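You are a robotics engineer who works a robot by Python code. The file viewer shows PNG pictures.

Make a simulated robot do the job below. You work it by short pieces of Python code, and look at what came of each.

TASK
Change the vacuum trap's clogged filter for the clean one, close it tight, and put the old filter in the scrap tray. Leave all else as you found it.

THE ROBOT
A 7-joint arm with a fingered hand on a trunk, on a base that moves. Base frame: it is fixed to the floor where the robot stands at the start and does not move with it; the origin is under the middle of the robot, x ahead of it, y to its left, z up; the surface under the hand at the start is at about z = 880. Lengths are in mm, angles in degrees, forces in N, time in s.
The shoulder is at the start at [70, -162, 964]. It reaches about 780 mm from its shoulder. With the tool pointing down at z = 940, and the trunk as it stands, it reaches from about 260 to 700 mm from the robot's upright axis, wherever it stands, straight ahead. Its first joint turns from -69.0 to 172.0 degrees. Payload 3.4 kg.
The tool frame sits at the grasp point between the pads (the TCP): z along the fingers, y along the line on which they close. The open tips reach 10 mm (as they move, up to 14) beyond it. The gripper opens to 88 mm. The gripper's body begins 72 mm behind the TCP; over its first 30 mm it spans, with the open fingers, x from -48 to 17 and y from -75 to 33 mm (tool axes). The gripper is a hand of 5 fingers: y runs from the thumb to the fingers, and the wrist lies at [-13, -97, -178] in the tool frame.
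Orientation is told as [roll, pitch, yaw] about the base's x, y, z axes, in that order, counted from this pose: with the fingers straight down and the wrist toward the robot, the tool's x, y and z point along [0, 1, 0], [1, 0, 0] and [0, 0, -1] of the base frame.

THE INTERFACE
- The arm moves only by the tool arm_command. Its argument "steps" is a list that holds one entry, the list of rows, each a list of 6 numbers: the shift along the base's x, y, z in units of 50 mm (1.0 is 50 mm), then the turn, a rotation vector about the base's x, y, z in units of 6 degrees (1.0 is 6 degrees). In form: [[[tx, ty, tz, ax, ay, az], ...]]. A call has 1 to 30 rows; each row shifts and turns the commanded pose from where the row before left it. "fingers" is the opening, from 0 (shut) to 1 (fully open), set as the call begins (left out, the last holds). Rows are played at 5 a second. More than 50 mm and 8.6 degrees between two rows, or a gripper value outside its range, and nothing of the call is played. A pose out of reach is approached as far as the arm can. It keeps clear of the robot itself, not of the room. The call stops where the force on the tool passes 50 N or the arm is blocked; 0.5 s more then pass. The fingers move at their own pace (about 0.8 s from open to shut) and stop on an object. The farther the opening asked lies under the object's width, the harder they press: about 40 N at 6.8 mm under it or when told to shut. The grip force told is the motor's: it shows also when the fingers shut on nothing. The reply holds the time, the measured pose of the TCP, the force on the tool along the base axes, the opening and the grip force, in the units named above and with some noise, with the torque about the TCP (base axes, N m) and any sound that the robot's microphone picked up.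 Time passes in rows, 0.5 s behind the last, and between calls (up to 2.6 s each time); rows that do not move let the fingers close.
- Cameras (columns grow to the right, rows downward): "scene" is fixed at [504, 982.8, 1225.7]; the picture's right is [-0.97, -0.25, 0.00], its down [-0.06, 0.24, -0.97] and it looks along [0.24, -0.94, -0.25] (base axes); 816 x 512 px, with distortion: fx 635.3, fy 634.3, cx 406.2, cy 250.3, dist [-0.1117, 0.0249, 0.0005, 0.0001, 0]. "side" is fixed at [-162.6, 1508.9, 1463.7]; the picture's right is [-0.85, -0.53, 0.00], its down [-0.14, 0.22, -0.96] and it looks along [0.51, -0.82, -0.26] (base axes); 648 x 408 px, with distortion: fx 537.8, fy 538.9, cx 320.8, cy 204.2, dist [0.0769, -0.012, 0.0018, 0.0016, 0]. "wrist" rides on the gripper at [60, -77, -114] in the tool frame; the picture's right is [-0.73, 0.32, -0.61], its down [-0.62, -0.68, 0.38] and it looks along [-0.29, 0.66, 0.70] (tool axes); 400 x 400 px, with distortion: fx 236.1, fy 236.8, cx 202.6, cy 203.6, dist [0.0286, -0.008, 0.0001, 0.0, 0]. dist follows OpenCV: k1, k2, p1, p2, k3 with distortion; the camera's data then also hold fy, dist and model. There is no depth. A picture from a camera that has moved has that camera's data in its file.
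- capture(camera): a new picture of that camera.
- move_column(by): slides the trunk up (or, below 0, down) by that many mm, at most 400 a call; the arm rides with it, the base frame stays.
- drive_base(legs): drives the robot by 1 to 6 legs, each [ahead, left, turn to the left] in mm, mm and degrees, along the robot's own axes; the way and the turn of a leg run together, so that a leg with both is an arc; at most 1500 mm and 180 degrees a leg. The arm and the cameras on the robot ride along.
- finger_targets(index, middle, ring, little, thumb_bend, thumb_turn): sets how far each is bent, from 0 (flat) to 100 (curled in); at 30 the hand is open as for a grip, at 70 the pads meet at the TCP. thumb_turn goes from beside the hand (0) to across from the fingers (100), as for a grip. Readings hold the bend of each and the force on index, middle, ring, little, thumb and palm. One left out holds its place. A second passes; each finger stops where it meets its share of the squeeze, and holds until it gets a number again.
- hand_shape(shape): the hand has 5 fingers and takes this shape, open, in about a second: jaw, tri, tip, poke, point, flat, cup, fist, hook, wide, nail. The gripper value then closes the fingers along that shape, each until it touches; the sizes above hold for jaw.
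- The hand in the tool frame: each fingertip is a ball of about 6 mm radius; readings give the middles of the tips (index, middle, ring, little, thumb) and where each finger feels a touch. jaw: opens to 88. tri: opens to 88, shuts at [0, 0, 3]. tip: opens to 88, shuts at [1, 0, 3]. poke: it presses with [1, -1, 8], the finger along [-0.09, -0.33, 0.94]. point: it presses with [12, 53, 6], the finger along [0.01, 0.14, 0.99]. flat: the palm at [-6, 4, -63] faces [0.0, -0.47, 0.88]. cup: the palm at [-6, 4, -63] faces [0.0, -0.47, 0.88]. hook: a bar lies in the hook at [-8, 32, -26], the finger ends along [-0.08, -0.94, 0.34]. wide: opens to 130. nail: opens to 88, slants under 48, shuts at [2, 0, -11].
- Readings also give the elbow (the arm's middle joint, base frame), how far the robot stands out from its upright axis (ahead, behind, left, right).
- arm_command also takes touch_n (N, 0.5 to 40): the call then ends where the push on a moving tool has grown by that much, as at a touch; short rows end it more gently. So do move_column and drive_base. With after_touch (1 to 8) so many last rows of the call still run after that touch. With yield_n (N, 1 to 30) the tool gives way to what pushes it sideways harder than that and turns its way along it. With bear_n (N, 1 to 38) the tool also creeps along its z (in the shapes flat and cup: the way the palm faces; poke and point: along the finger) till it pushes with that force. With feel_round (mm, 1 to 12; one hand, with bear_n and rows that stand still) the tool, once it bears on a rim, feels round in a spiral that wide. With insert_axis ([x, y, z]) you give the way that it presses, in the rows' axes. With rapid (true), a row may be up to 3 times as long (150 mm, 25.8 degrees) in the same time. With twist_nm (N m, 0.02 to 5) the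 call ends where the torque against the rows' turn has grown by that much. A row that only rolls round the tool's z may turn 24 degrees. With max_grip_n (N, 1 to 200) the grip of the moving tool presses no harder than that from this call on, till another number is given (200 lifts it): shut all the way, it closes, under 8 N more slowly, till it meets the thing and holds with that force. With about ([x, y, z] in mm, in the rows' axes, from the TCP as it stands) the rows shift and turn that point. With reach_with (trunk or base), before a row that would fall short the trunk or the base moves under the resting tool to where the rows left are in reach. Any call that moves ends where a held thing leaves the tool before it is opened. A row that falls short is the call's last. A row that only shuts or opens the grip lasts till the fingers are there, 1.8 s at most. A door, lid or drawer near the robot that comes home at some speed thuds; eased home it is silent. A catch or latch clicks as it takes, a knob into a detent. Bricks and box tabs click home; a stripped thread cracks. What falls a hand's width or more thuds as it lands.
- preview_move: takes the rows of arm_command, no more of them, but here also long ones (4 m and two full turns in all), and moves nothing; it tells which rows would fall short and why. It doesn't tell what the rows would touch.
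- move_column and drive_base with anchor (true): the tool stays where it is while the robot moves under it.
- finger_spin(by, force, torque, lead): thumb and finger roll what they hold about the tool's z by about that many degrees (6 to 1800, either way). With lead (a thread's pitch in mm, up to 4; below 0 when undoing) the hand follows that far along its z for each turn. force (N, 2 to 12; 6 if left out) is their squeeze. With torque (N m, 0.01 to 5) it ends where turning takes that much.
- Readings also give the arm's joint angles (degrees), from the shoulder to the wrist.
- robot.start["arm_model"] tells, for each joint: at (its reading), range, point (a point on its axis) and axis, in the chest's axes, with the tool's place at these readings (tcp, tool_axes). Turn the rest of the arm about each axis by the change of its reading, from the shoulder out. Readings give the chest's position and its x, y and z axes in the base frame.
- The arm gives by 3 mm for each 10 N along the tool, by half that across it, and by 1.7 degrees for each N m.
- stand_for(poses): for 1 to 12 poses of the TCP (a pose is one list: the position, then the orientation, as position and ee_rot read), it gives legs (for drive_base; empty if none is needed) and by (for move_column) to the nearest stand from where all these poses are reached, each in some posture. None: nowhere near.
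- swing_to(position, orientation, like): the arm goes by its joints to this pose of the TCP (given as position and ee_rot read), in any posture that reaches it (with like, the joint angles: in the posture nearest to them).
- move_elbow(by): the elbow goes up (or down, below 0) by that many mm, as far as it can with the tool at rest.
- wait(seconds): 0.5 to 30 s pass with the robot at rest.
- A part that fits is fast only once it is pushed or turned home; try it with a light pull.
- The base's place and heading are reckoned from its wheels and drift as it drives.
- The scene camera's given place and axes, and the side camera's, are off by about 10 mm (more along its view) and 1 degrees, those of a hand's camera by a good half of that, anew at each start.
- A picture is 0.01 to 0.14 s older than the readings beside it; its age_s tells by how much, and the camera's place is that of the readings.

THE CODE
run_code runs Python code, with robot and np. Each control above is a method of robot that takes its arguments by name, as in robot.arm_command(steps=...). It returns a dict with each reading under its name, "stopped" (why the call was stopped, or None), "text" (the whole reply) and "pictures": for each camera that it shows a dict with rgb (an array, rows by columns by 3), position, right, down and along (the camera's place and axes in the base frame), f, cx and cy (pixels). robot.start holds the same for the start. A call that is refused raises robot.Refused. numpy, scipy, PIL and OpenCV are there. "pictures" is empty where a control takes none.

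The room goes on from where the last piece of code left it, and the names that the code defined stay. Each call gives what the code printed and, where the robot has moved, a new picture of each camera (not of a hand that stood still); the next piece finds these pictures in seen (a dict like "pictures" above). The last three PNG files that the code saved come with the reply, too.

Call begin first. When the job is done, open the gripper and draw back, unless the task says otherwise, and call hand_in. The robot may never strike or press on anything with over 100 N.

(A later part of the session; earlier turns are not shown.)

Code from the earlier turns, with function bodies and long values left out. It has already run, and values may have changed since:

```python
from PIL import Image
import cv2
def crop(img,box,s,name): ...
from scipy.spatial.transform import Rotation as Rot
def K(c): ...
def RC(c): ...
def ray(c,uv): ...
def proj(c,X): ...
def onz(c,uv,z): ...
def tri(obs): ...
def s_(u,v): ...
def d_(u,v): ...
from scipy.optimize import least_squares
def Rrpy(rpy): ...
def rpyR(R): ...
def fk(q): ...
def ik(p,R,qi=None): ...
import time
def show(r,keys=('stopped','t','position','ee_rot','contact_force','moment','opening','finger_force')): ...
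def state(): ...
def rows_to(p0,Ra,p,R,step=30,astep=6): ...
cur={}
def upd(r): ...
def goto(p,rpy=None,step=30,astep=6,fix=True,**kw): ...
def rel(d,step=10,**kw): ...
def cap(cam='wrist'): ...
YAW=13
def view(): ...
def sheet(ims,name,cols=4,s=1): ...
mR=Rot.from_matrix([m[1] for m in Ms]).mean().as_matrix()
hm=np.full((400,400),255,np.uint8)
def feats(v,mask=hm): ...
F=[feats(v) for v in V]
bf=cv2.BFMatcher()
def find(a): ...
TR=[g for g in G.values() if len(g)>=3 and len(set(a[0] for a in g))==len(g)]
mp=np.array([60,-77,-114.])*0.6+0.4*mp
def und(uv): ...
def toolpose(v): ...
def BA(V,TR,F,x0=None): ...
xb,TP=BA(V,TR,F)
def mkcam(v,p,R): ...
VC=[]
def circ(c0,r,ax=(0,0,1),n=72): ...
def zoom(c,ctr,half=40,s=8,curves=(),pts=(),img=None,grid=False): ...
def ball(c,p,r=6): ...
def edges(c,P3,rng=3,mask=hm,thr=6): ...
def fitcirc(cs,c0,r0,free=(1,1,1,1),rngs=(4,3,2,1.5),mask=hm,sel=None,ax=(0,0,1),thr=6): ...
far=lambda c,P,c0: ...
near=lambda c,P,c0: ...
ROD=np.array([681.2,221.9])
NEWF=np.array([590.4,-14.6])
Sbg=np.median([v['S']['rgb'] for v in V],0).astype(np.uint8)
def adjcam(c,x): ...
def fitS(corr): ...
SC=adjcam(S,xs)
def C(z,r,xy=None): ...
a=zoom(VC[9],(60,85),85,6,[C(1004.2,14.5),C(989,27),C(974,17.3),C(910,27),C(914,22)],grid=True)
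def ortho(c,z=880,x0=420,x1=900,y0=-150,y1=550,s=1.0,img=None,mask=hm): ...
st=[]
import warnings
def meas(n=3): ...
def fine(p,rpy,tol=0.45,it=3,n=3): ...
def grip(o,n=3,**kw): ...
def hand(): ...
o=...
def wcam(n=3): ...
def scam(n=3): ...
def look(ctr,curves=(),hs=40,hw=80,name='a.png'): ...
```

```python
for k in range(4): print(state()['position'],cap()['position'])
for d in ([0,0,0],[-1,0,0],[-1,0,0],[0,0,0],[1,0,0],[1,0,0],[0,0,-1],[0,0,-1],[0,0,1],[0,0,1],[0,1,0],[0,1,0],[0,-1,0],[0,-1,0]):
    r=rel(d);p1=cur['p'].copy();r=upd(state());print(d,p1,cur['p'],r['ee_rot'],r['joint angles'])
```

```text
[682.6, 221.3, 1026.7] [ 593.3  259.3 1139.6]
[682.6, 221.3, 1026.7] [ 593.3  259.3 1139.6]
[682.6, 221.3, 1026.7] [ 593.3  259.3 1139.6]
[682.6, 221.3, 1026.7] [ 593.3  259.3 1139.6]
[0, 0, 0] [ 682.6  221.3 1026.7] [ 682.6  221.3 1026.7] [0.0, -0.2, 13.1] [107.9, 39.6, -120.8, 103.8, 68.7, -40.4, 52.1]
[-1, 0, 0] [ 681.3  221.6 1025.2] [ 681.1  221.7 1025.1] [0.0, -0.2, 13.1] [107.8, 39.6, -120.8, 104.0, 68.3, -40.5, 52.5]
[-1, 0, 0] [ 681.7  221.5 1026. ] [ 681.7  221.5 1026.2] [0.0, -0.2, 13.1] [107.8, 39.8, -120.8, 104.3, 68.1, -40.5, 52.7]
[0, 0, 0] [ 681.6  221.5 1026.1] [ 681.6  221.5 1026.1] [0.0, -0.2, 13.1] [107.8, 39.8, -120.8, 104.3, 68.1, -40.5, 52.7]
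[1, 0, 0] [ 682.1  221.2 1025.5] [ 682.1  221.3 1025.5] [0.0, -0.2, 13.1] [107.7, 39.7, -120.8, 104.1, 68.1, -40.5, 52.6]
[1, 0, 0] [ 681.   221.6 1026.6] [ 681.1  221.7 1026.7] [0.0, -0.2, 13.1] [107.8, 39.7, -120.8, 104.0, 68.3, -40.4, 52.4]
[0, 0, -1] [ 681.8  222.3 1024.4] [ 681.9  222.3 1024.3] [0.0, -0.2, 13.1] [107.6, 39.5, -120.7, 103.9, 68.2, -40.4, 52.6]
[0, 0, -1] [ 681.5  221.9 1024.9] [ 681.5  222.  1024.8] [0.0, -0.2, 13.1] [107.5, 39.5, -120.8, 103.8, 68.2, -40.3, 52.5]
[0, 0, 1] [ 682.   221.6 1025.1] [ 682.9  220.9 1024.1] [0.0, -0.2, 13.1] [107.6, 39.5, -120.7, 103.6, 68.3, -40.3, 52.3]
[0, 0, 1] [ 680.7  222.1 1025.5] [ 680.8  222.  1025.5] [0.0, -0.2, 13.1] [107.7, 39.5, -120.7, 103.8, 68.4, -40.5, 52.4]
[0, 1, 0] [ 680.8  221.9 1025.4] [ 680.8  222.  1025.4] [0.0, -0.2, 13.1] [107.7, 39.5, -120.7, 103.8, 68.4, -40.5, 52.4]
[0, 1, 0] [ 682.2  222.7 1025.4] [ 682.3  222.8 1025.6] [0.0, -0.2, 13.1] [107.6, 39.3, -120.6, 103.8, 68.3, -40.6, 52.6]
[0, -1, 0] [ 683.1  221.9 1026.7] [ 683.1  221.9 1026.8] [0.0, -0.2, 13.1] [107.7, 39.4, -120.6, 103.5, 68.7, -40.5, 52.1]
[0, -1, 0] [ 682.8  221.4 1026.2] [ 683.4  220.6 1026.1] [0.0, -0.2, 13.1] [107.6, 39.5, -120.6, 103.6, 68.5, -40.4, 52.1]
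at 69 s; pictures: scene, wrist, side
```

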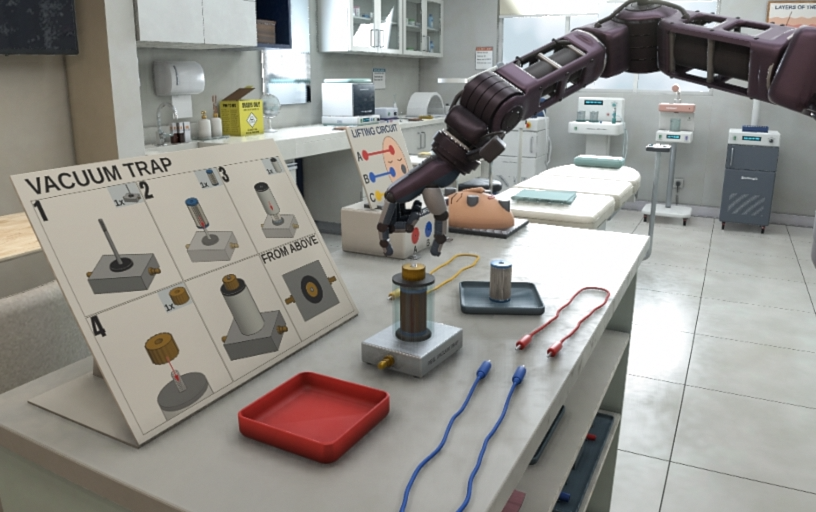

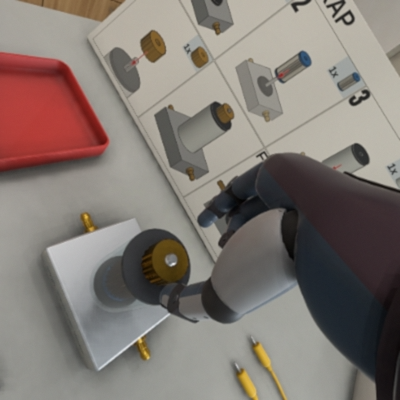

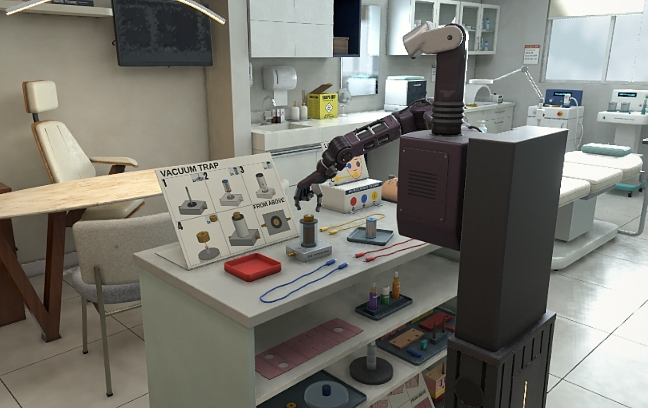

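```python
XM=xb[6+66:].reshape(-1,3)
MD=np.array([F[a[0]][1][a[1]] for g in TR for a in g]);MI=np.array([k for k,g in enumerate(TR) for a in g])
keep=(np.linalg.norm(XM[:,:2]-ROD,axis=1)>35)&(np.linalg.norm(XM[:,:2]-NEWF,axis=1)>30)&(np.linalg.norm(XM-[680,220,950],axis=1)<600)
def loc(c,verbose=True):
    uv,d=feats(c);ms=bf.knnMatch(d,MD,k=1)
    A=[];B=[]
    for (m,) in ms:
        k=MI[m.trainIdx]
        if keep[k] and m.distance<230 and np.linalg.norm(proj(c,XM[k])[0]-uv[m.queryIdx])<4: A.append(XM[k]);B.append(uv[m.queryIdx])
    if len(A)<12:
        if verbose: print('loc: few',len(A))
        return c
    A=np.array(A);B=np.array(B)
    mk=lambda x:mkcam(c,c['tp']+x[:3],Rot.from_rotvec(np.radians(x[3:])).as_matrix()@c['tR'])
    def f(x):
        e=(proj(mk(x),A)-B)/0.4;e=e/(1+(e**2).sum(1,keepdims=True)/2)**0.3
        return np.r_[e.ravel(),x/np.array([.8,.8,.8,.12,.12,.12])]
    r=least_squares(f,np.zeros(6))
    if verbose: print('loc',len(A),r.x,'tp',c['tp']+r.x[:3],'rpy',rpyR(mk(r.x)['tR']))
    return mk(r.x)
def wcam(n=1,L=True):
    meas(n);c=cap();R2=RC(c).T@mR.T;p2=c['position']-R2@mp
    p=(cur['p']+p2)/2;R=Rot.from_matrix([cur['R'],R2]).mean().as_matrix()
    c=mkcam(c,p,R);c['ft']=np.array(cur['r']['fingertips'])
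    if L: c=loc(c);cur['p']=c['tp'].copy()
    return c
w=wcam();print(fitcirc([w],[*ROD,1004.2],14.2,free=(1,1,0,1)))
rel(np.array([*ROD,1012])-w['tp']);w=wcam();print(fitcirc([w],[*ROD,1004.2],14.2,free=(1,1,0,1)))
r=rel(np.array([*ROD,999.5])-w['tp'],step=4,touch_n=4);show(r)
w,s=look([*ROD,1000],[C(1004.2,14.5),C(988.5,27)])
```

```text
loc 176 [-0.2   1.17 -0.65  0.03  0.04  0.02] tp [ 683.03  221.02 1024.93] rpy [ 0.06 -0.15 13.09]
(array([ 681.68,  221.29, 1004.2 ,   14.71]), 0.29, 56)
loc 168 [-0.59  1.18 -0.47  0.03  0.02 -0.01] tp [ 680.43  222.31 1012.44] rpy [ 0.05 -0.18 13.08]
(array([ 681.32,  222.04, 1004.2 ,   14.14]), 0.23, 50)
{'stopped': None, 't': 72.0, 'position': [681.2, 220.7, 999.5], 'ee_rot': [-0.3, -0.1, 13.1], 'contact_force': [-0.6, -0.8, 0.3], 'moment': [0.0, 0.02, -0.02], 'opening': 44.4, 'finger_force': 0.0}
loc 146 [ 0.31  0.28 -0.42 -0.07  0.02 -0.01] tp [681.65 220.62 998.82] rpy [-0.37 -0.04 13.1 ]
at 73 s; pictures: scene, wrist, side, a.png
```

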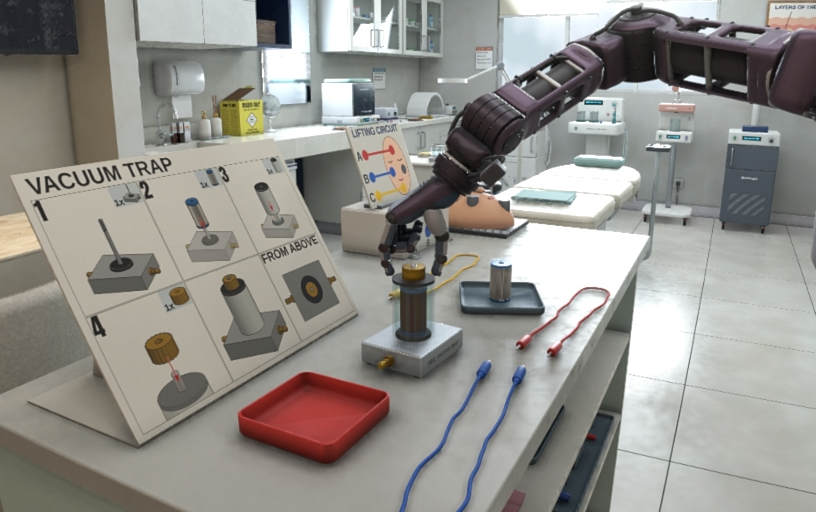

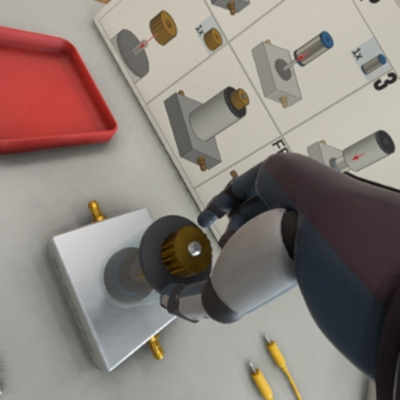

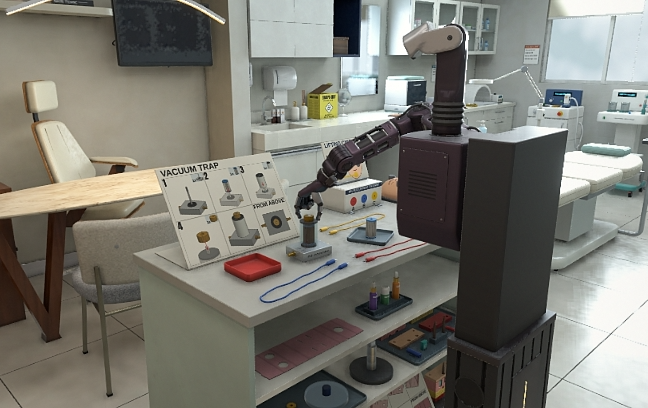

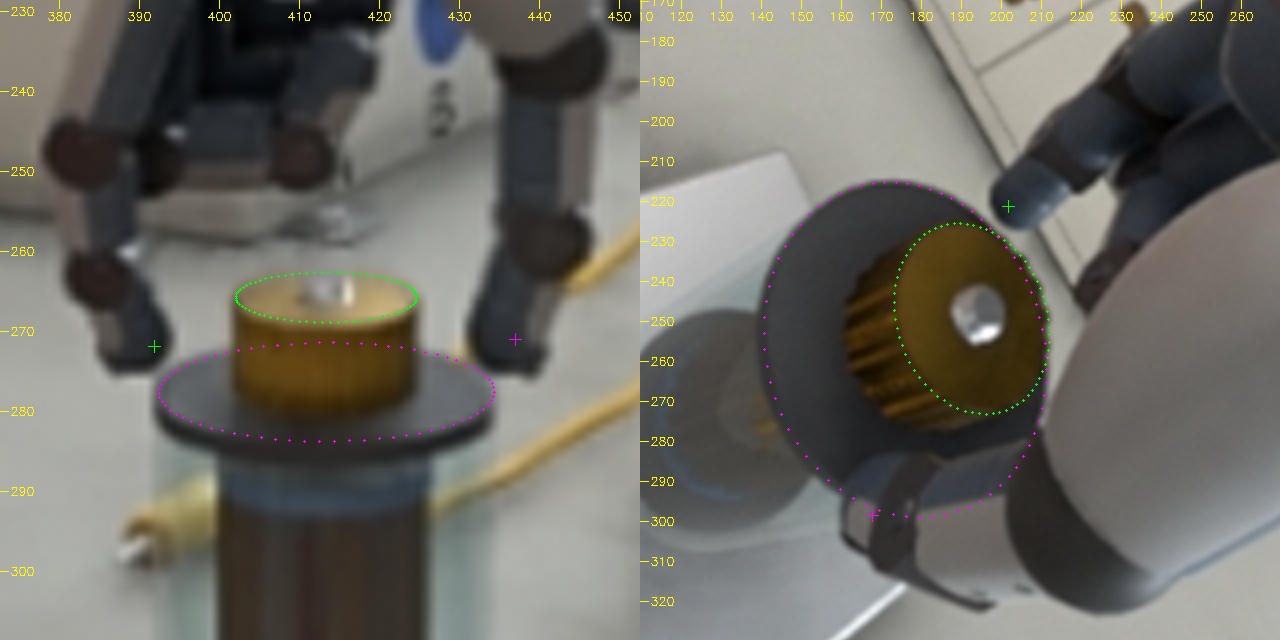

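```python
S0=s;W0=w
rel([-0.8,1.0,0]);
r=grip(0,8,max_grip_n=6);print(r['text'])
w,s=look([*ROD,1000],[C(1004.2,14.5),C(988.5,27)]);print(cur['r']['text'])
```

```text
t: 75.8
position: [679.0, 222.6, 998.9]
ee_rot: [-0.3, -0.1, 13.1]
contact_force: [0.4, -0.1, 0.5]
mean force: [0.22, -0.19, 0.21]
moment: [0.0, 0.03, -0.01]
opening: 25.3
finger_force: 6.0
shape: tip
bend: [59.0, 100.0, 100.0, 100.0, 58.0, 100.0]
finger forces: [6.1, 0.0, 0.0, 0.1, 5.8, 0.1]
fingertips: [[-0.7, 18.3, 3.4], [-7.5, -1.6, -48.9], [-21.3, -4.8, -55.2], [-30.8, -5.4, -59.0], [1.0, -20.0, 2.4]]
touch: [[1.0, 14.2, 2.8], -, -, -, [-0.5, -16.3, 1.4]]
joint angles: [105.1, 38.7, -122.3, 103.6, 63.0, -38.9, 56.4]
elbow: [407.0, 33.1, 1285.2]
joints allow a turn about the tool's z of: [110.0, -10.0]
trunk travel left (down, up): [-718.0, 222.0]
robot x, y, heading: [165.0, 431.0, -12.2]
stands out: [591.0, 261.0, 261.0, 412.0]
chest position: [164.1, 426.9, 1231.5]
chest axes: [[0.9774, -0.2114, -0.0011], [0.2114, 0.9774, 0.0016], [0.0008, -0.0018, 1.0]]
loc 146 [ 0.53  0.05  0.16 -0.04  0.07 -0.01] tp [680.84 221.97 999.08] rpy [-0.34 -0.02 13.09]
t: 76.3
position: [679.0, 222.6, 998.9]
ee_rot: [-0.3, -0.1, 13.1]
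contact_force: [0.6, -0.4, -0.4]
mean force: [0.42, -0.32, -0.23]
moment: [-0.01, 0.01, -0.01]
opening: 25.3
finger_force: 5.6
shape: tip
bend: [59.0, 100.0, 100.0, 100.0, 58.0, 100.0]
finger forces: [6.1, 0.1, 0.0, 0.1, 5.8, 0.0]
fingertips: [[-0.7, 18.3, 3.4], [-7.5, -1.6, -48.9], [-21.3, -4.8, -55.2], [-30.6, -3.9, -58.8], [1.0, -20.0, 2.4]]
touch: [[1.2, 13.7, 3.5], -, -, -, [-0.3, -16.3, 2.4]]
joint angles: [105.1, 38.7, -122.3, 103.6, 63.0, -38.9, 56.4]
elbow: [407.0, 33.1, 1285.2]
trunk travel left (down, up): [-718.0, 222.0]
robot x, y, heading: [165.0, 431.0, -12.2]
stands out: [591.0, 261.0, 261.0, 412.0]
chest position: [164.1, 427.0, 1231.5]
chest axes: [[0.9774, -0.2114, -0.0011], [0.2114, 0.9774, 0.0016], [0.0008, -0.0018, 1.0]]
at 76 s; pictures: scene, wrist, side, a.png
```

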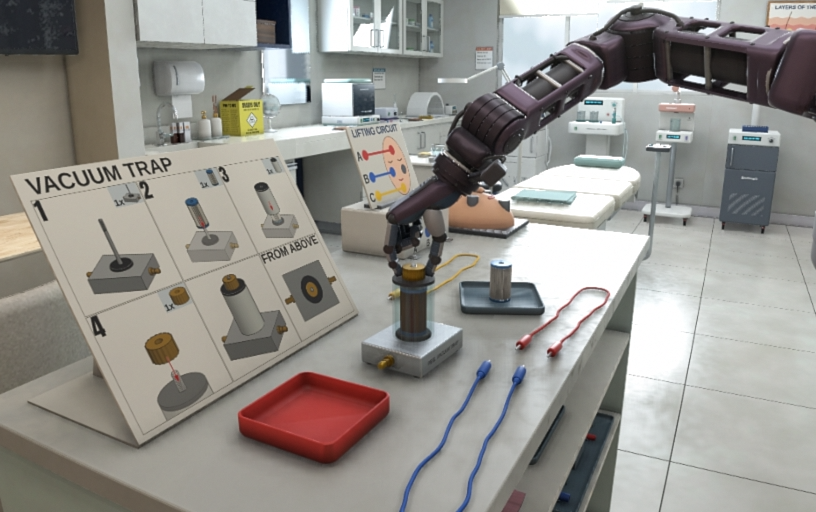

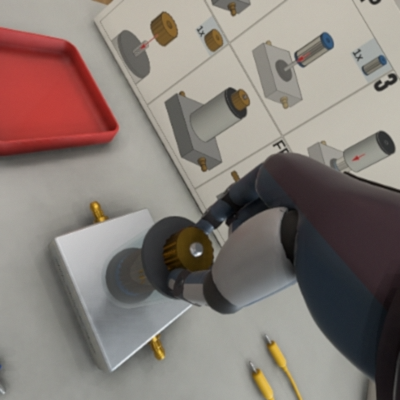

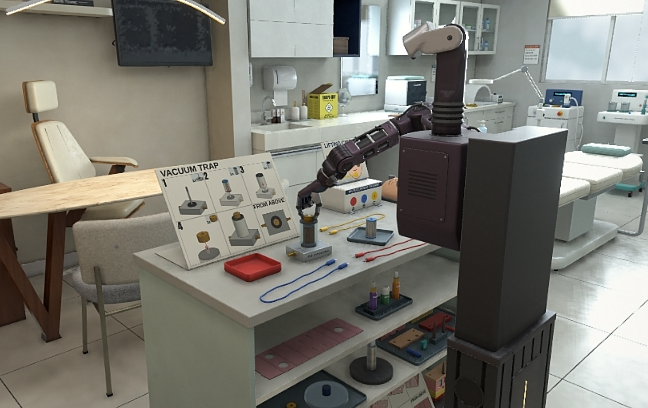

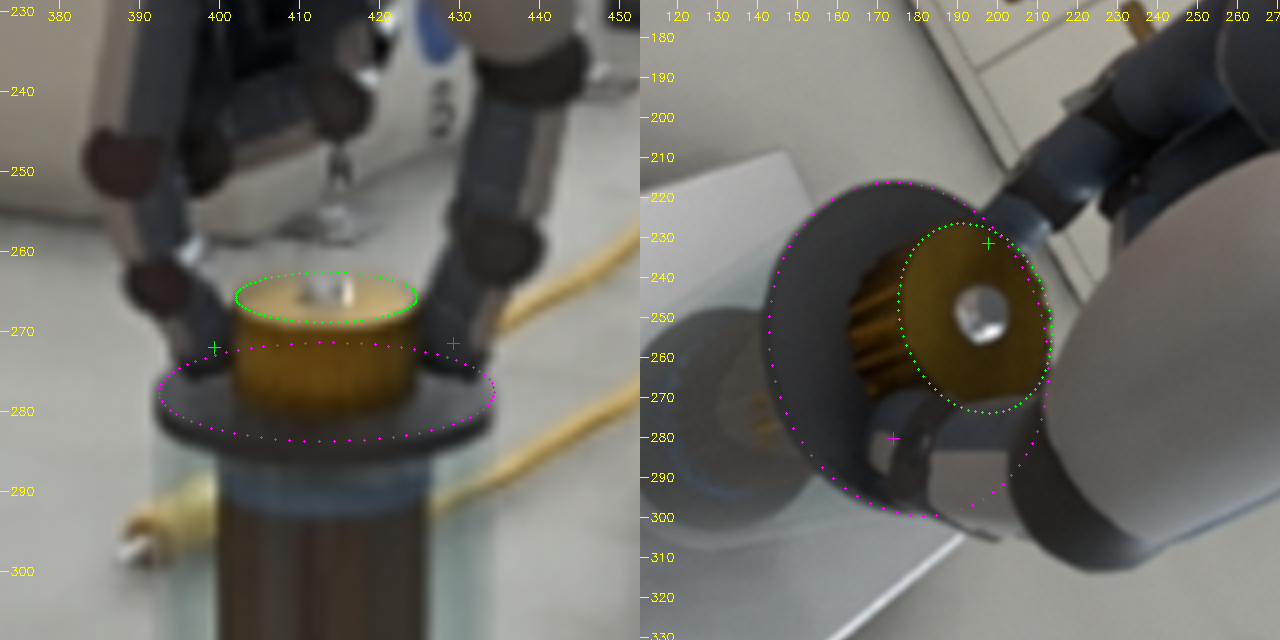

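```python
r=upd(robot.finger_spin(by=-180,force=8,lead=-1.25));print(r['text'])
w,s=look([*ROD,1000],[C(1004.2,14.5),C(988.5,27)])
```

```text
t: 118.0
position: [680.2, 222.0, 1001.2]
ee_rot: [-0.7, -0.2, -47.6]
contact_force: [0.4, -0.1, -0.6]
mean force: [0.14, 0.03, -0.31]
moment: [-0.01, -0.03, 0.03]
opening: 33.6
finger_force: 0.0
shape: tip
bend: [54.0, 93.0, 95.0, 97.0, 55.0, 100.0]
finger forces: [0.1, 0.0, 0.0, 0.0, 0.0, 0.0]
fingertips: [[-0.1, 20.9, 2.4], [-6.8, -2.3, -39.6], [-20.5, -6.5, -47.3], [-29.4, -7.8, -52.0], [-0.3, -24.4, 3.1]]
joint angles: [108.1, 20.8, -125.6, 100.2, 66.7, -75.2, 120.2]
elbow: [461.2, 111.0, 1305.4]
trunk travel left (down, up): [-716.0, 224.0]
robot x, y, heading: [165.0, 431.0, -12.2]
stands out: [587.0, 261.0, 261.0, 321.0]
chest position: [163.9, 427.1, 1229.5]
chest axes: [[0.9774, -0.2114, -0.0011], [0.2114, 0.9774, 0.0011], [0.0008, -0.0013, 1.0]]
fingers rolled: -180.0
strokes: 4
loc 34 [ 1.07  1.32 -0.76 -0.14  0.08  0.2 ] tp [680.55 223.24 999.95] rpy [ -0.82  -0.25 -47.36]
at 119 s; pictures: scene, wrist, side, a.png
```

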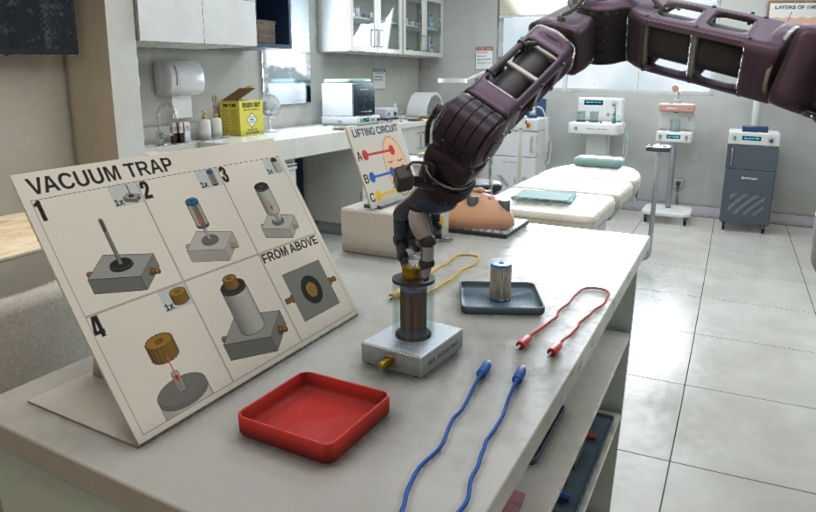

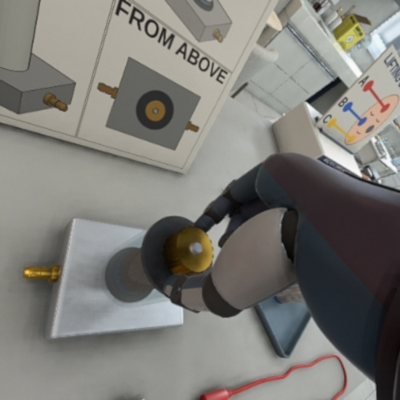

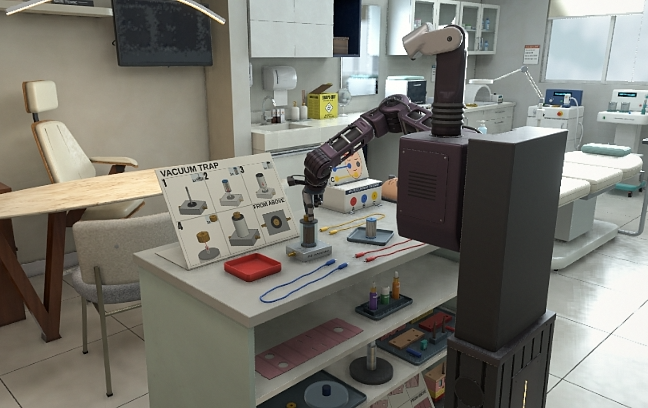

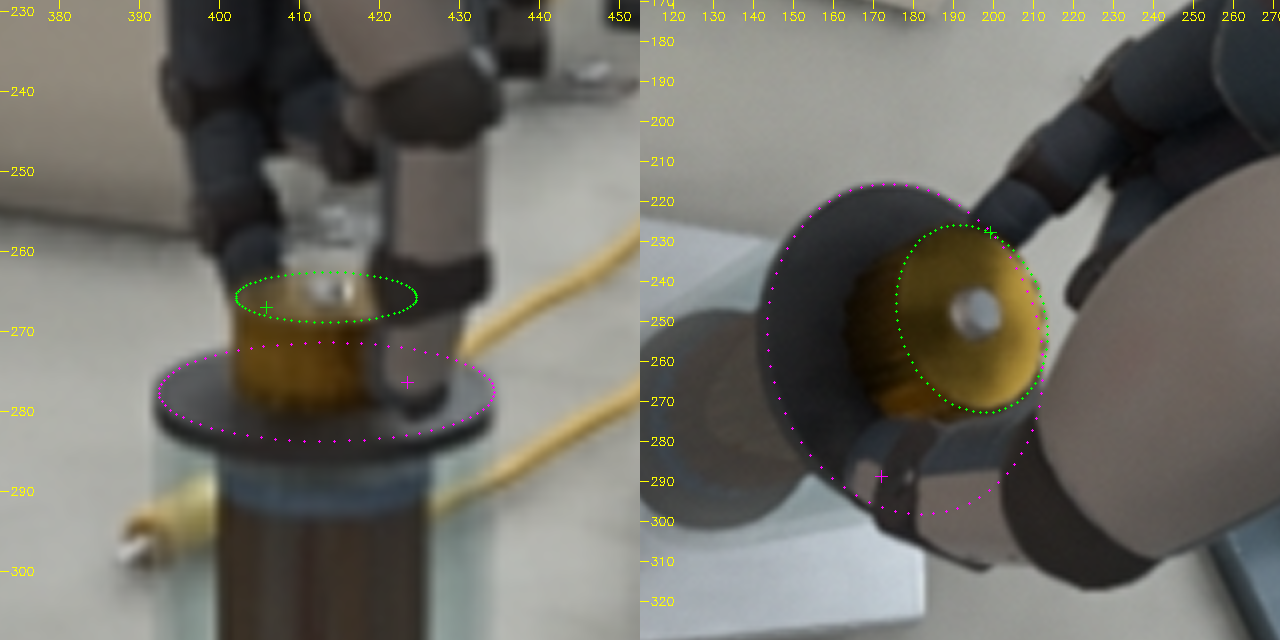

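```python
grip(46/88,3)
def turn(deg,dz=0,step=6,tail=0,**kw):
    n=int(np.ceil(abs(deg)/step));return upd(robot.arm_command(steps=[[[0,0,dz/n/50,0,0,deg/n/6]]*n+[[0]*6]*tail],**kw))
r=turn(60.5,tail=1);print(r['text'])
w,s=look([*ROD,1000],[C(1004.2,14.5),C(988.5,27)])
sheet([zoom(x,(413,272),24,13,grid=True) for x in (S0,s)]+[zoom(x,(188,252),39,8,grid=True) for x in (W0,w)],'b.png',2)
```

```text
t: 122.3
position: [679.8, 223.0, 1000.4]
ee_rot: [-0.5, -0.5, 13.2]
contact_force: [0.1, 0.6, -0.1]
moment: [0.0, 0.0, -0.02]
opening: 45.2
finger_force: 0.0
shape: tip
bend: [49.0, 93.0, 95.0, 96.0, 49.0, 100.0]
finger forces: [0.1, 0.0, 0.1, 0.0, 0.1, 0.0]
fingertips: [[0.1, 28.2, 3.5], [-6.8, -2.3, -39.6], [-20.5, -6.5, -47.3], [-29.4, -7.8, -52.0], [0.1, -30.7, 2.7]]
joint angles: [107.1, 37.9, -125.1, 104.2, 62.3, -37.3, 58.5]
elbow: [409.7, 38.1, 1292.5]
joints allow a turn about the tool's z of: [110.0, -10.0]
trunk travel left (down, up): [-716.0, 224.0]
robot x, y, heading: [165.0, 431.0, -12.2]
stands out: [590.0, 261.0, 261.0, 410.0]
chest position: [164.9, 427.4, 1230.9]
chest axes: [[0.9774, -0.2115, -0.001], [0.2115, 0.9774, 0.0016], [0.0007, -0.0018, 1.0]]
loc 169 [ 0.2  -0.41 -0.19 -0.07  0.07  0.05] tp [ 680.01  222.35 1000.05] rpy [-0.63 -0.39 13.13]
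at 123 s; pictures: scene, wrist, side, a.png, b.png
```

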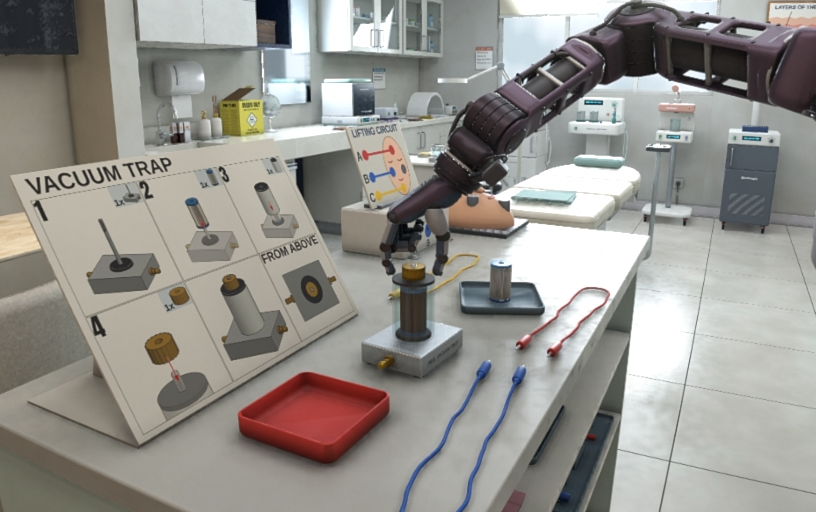

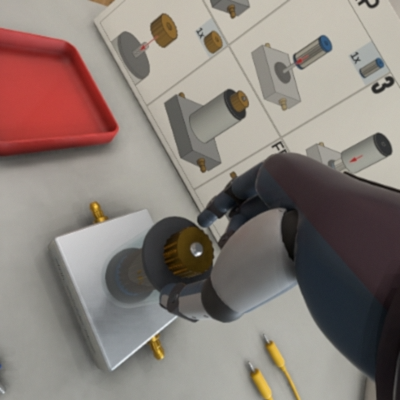

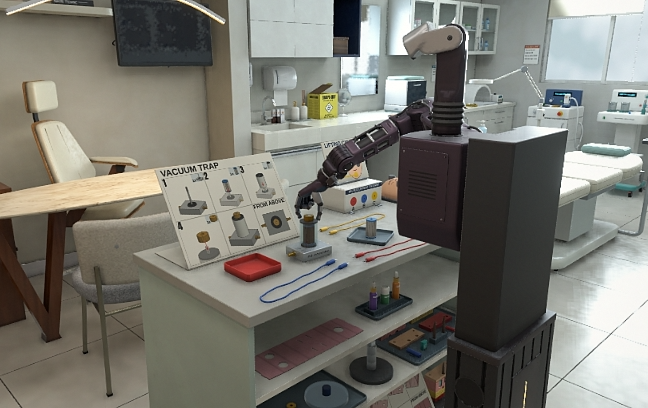

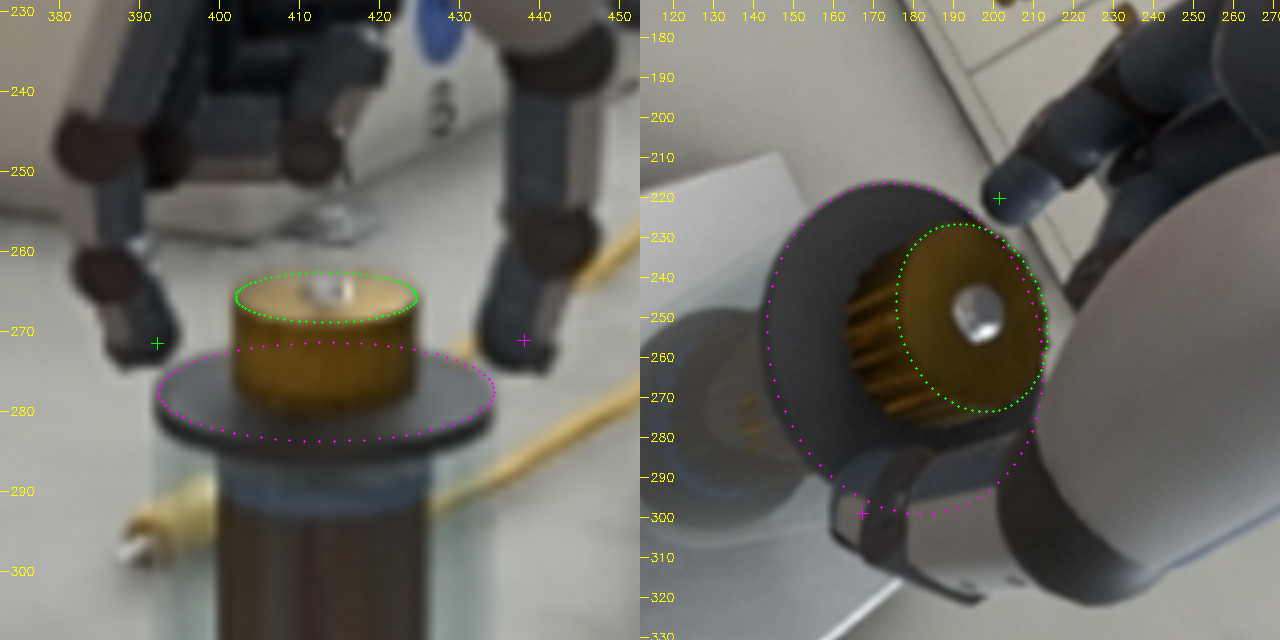

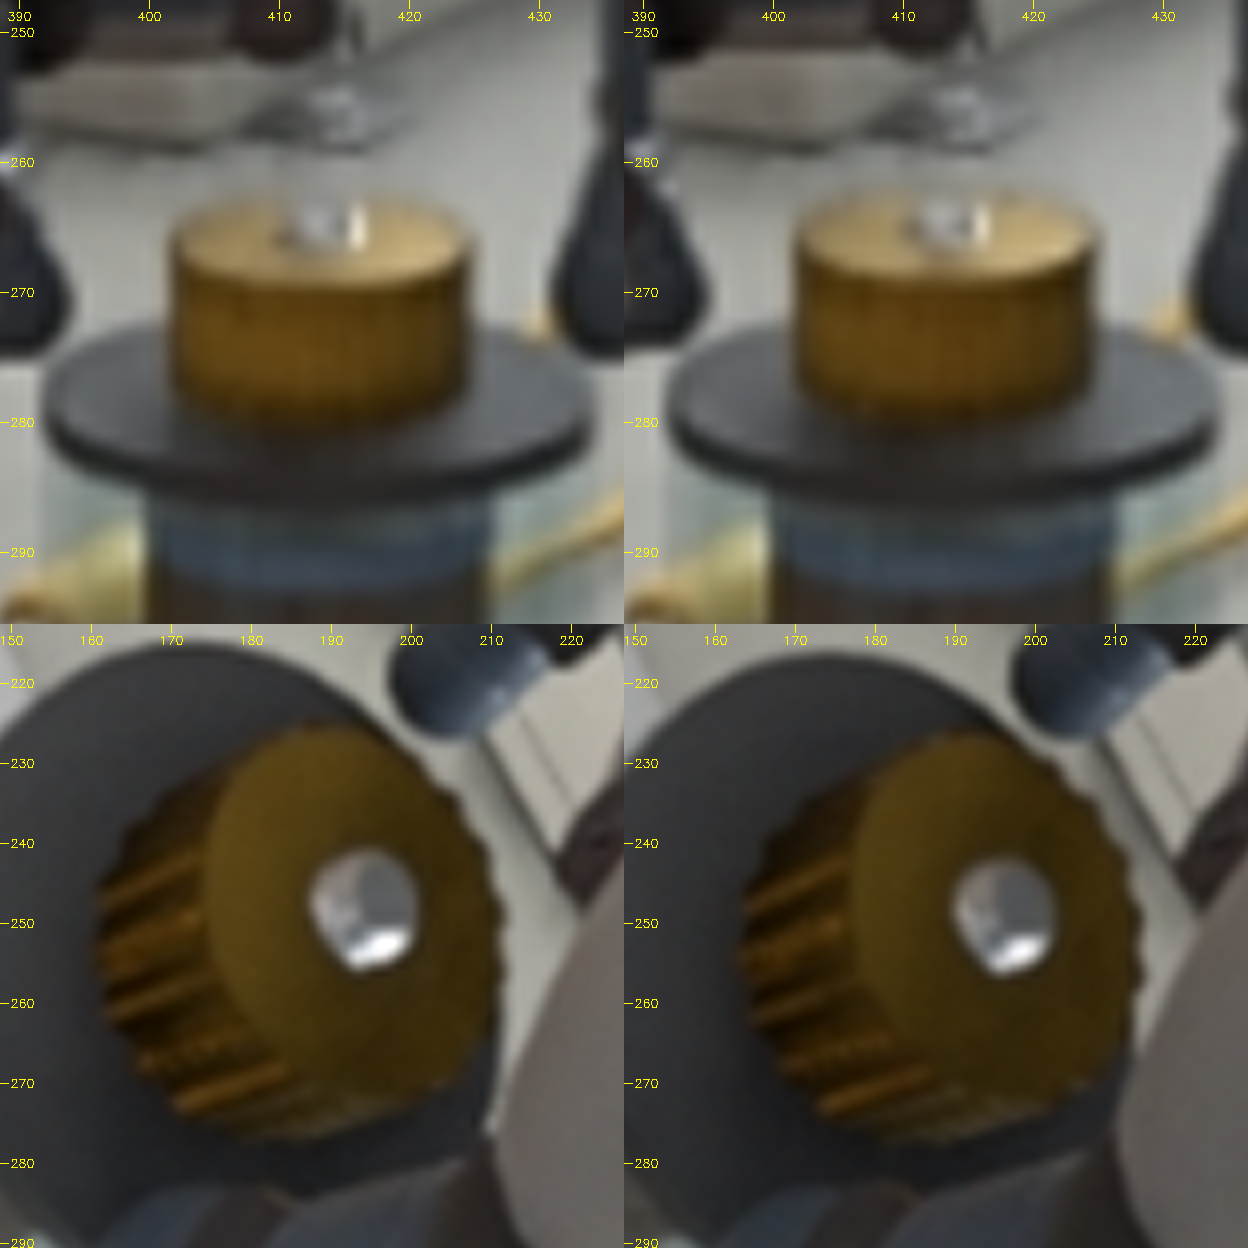

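```python
def align(p,rpy,tol=0.5,it=3):
    R=Rrpy(rpy)
    for k in range(it+1):
        w=wcam();e=np.array(p)-w['tp'];ea=Rot.from_matrix(R@w['tR'].T).as_rotvec(degrees=True)
        if (np.abs(e).max()<tol and np.abs(ea).max()<0.3) or k==it: return w
        assert np.abs(e).max()<12 and np.abs(ea).max()<6
        upd(robot.arm_command(steps=[[list(map(float,np.r_[e/50,ea/6])),[0]*6]]))
align([*ROD,999.7],[0,0,YAW])
t=time.time()
r=upd(robot.finger_spin(by=-720,force=8,lead=-1.25));print(r['text'],time.time()-t)
w,s=look([*ROD,1000],[C(1004.2,14.5),C(988.5,27)])
sheet([zoom(x,(413,272),24,13,grid=True) for x in (S0,s)],'b.png',2)
```

```text
loc 158 [ 0.24 -0.44 -0.22 -0.07  0.06  0.03] tp [ 679.99  222.36 1000.01] rpy [-0.63 -0.4  13.11]
loc 150 [-0.05 -0.42  0.   -0.03  0.05 -0.04] tp [680.72 221.94 999.61] rpy [-0.08  0.14 13.13]
t: 189.2
position: [680.7, 223.1, 1002.0]
ee_rot: [-0.7, 0.0, 2.9]
contact_force: [1.0, -0.5, 0.0]
mean force: [-0.01, 0.03, 0.16]
moment: [0.04, 0.01, -0.02]
opening: 34.2
finger_force: 0.1
shape: tip
bend: [54.0, 93.0, 95.0, 96.0, 54.0, 100.0]
finger forces: [0.0, 0.0, 0.1, 0.1, 0.0, 0.1]
fingertips: [[-0.3, 22.7, 3.2], [-6.7, -4.0, -39.6], [-20.5, -6.5, -47.3], [-30.8, -6.8, -50.9], [0.0, -23.6, 2.4]]
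joint angles: [106.9, 36.2, -123.8, 105.8, 57.6, -45.6, 72.4]
elbow: [417.7, 43.5, 1292.7]
trunk travel left (down, up): [-717.0, 223.0]
robot x, y, heading: [165.0, 431.0, -12.2]
stands out: [590.0, 261.0, 261.0, 400.0]
chest position: [164.9, 427.6, 1230.9]
chest axes: [[0.9774, -0.2114, -0.001], [0.2114, 0.9774, 0.0015], [0.0006, -0.0016, 1.0]]
fingers rolled: -350.0
strokes: 6 130.43906831741333
loc 140 [-0.56  0.84 -0.33 -0.09  0.07  0.08] tp [ 680.15  222.93 1001.92] rpy [-0.8   0.1   2.93]
at 190 s; pictures: scene, wrist, side, a.png, b.png
```

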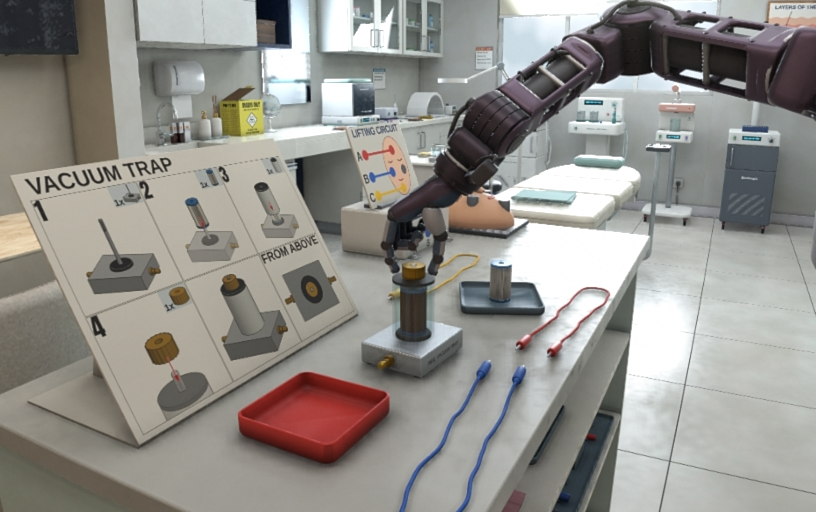

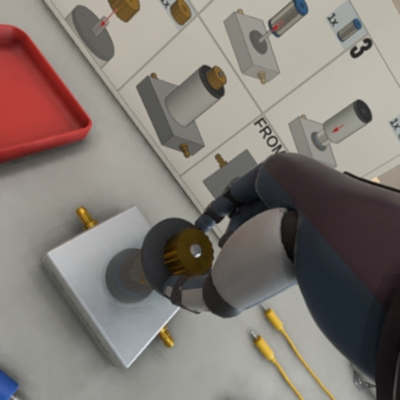

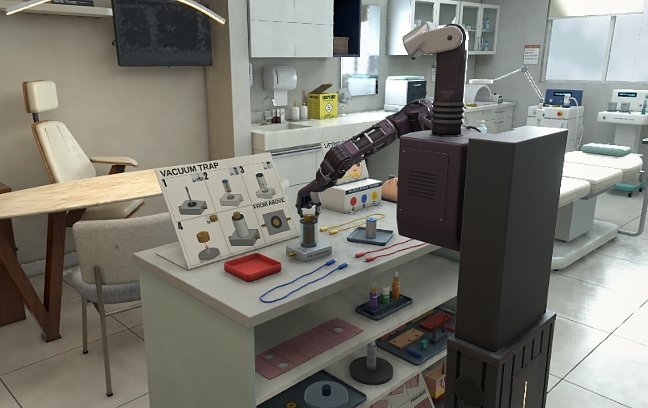

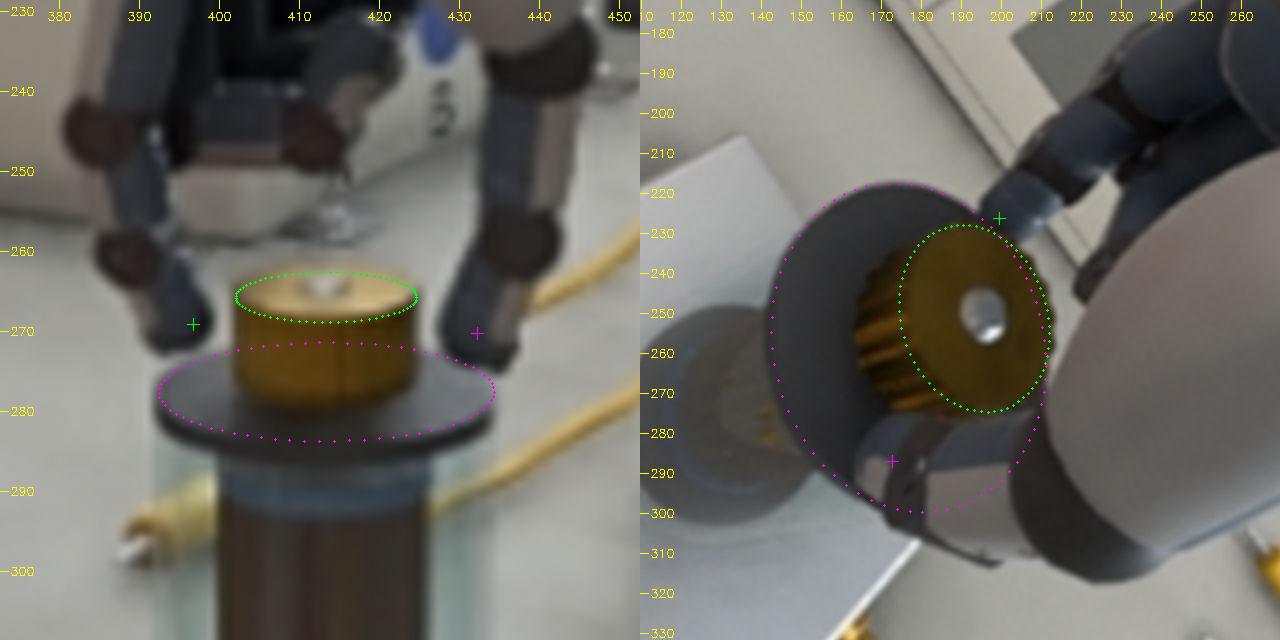

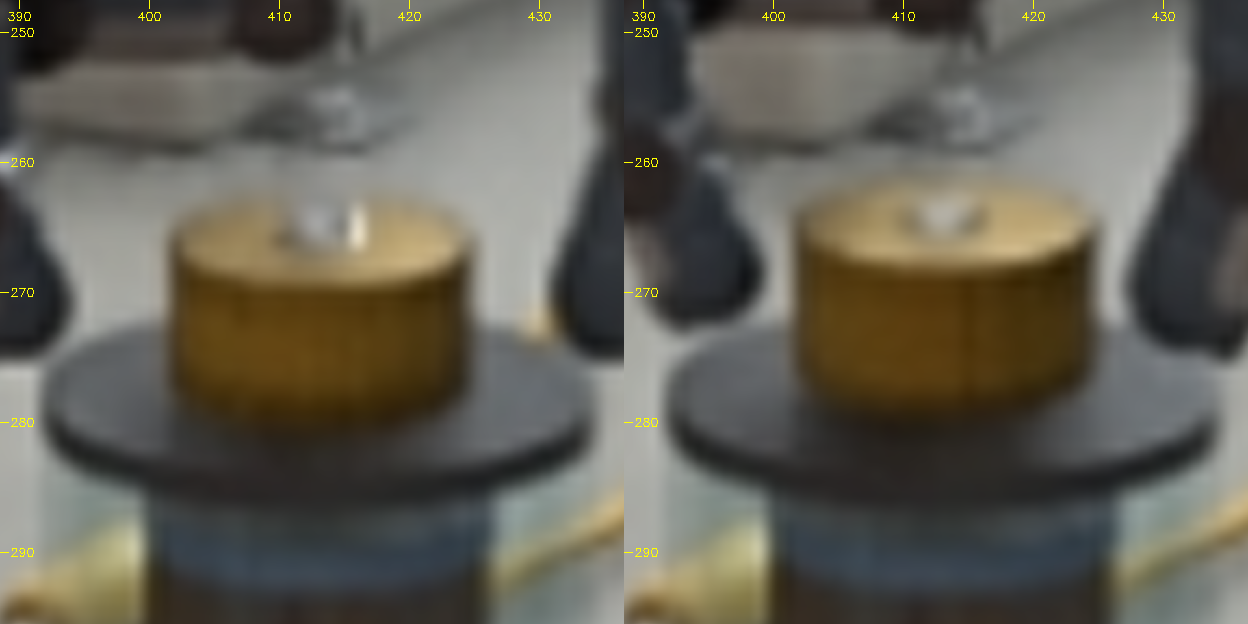

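```python
def nutz(s,z0):
    sel=lambda c,P,c0:((P-c0)[:,:2]@(c0-c['position'])[:2])/np.linalg.norm((c0-c['position'])[:2])<-8
    return fitcirc([s],[*ROD,z0],14.5,free=(0,0,1,0),mask=None,sel=sel,rngs=(2.5,1.5,1))[0][2]
Z0=nutz(S0,1004);print(Z0,nutz(s,1006))
rolled=530;rise=nutz(s,1006)-Z0
def undo_once(by=-720):
    global rolled,rise
    grip(44/88,3);meas(1)
    dy=YAW-cur['r']['ee_rot'][2]
    if abs(dy)>3: turn(dy,tail=1)
    s=scam();rise=nutz(s,Z0+rolled/360*1.3)-Z0;print('rolled',rolled,'rise',rise)
    align([*ROD,998.8+rise],[0,0,YAW],it=2)
    r=upd(robot.finger_spin(by=by,force=8,lead=-1.25));rolled+=abs(r.get('fingers rolled',0))
    print({k:v for k,v in r.items() if k in('stopped','position','ee_rot','opening','finger_force','fingers rolled','strokes')},r['text'][-160:])
    return r
for k in range(2):
    r=undo_once()
    if r['stopped'] or r['opening']<30: break
w,s=look([*ROD,1000],[C(1004.2,14.5),C(988.5,27)])
```

```text
1003.363252574702 1005.2516149619311
rolled 530 rise 1.890671958749067
loc 151 [-0.5   0.02  0.04 -0.05  0.07  0.04] tp [ 680.21  223.13 1001.94] rpy [-1.14  0.19 13.07]
loc 159 [ 0.2   0.28  0.11 -0.01 -0.01  0.05] tp [ 681.29  222.21 1000.14] rpy [ 0.18  0.05 13.03]
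loc 145 [-0.61 -0.07  0.28  0.06  0.03 -0.02] tp [ 681.17  222.33 1001.19] rpy [ 0.22  0.09 13.09]
{'stopped': None, 'position': [680.1, 223.1, 1002.8], 'ee_rot': [-0.1, 0.0, 3.7], 'opening': 33.3, 'finger_force': 0.0, 'fingers rolled': -410.0, 'strokes': 7} est position: [164.9, 427.6, 1230.9]
chest axes: [[0.9774, -0.2115, -0.001], [0.2115, 0.9774, 0.0015], [0.0006, -0.0017, 1.0]]
fingers rolled: -410.0
strokes: 7
rolled 940.0 rise 3.3713341778864105
loc 167 [ 0.28 -0.19 -0.21  0.07  0.01  0.03] tp [ 681.04  223.19 1002.  ] rpy [-0.01 -0.38 13.33]
loc 165 [-0.31  0.29  0.17 -0.03  0.05  0.05] tp [ 680.75  221.62 1002.69] rpy [ 0.08  0.21 12.84]
loc 159 [ 0.06  0.4  -0.78 -0.   -0.    0.05] tp [ 681.52  221.99 1002.42] rpy [ 0.08  0.18 12.84]
{'stopped': None, 'position': [680.4, 222.1, 1005.0], 'ee_rot': [-0.4, 0.4, 3.2], 'opening': 33.5, 'finger_force': 0.1, 'fingers rolled': -350.0, 'strokes': 6} est position: [164.9, 427.6, 1230.9]
chest axes: [[0.9774, -0.2114, -0.001], [0.2114, 0.9774, 0.0015], [0.0006, -0.0017, 1.0]]
fingers rolled: -350.0
strokes: 6
loc 152 [-0.54  0.22  0.25  0.    0.04  0.03] tp [ 679.6   222.16 1004.4 ] rpy [-0.37  0.38  3.21]
at 336 s; pictures: scene, wrist, side, a.png
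```

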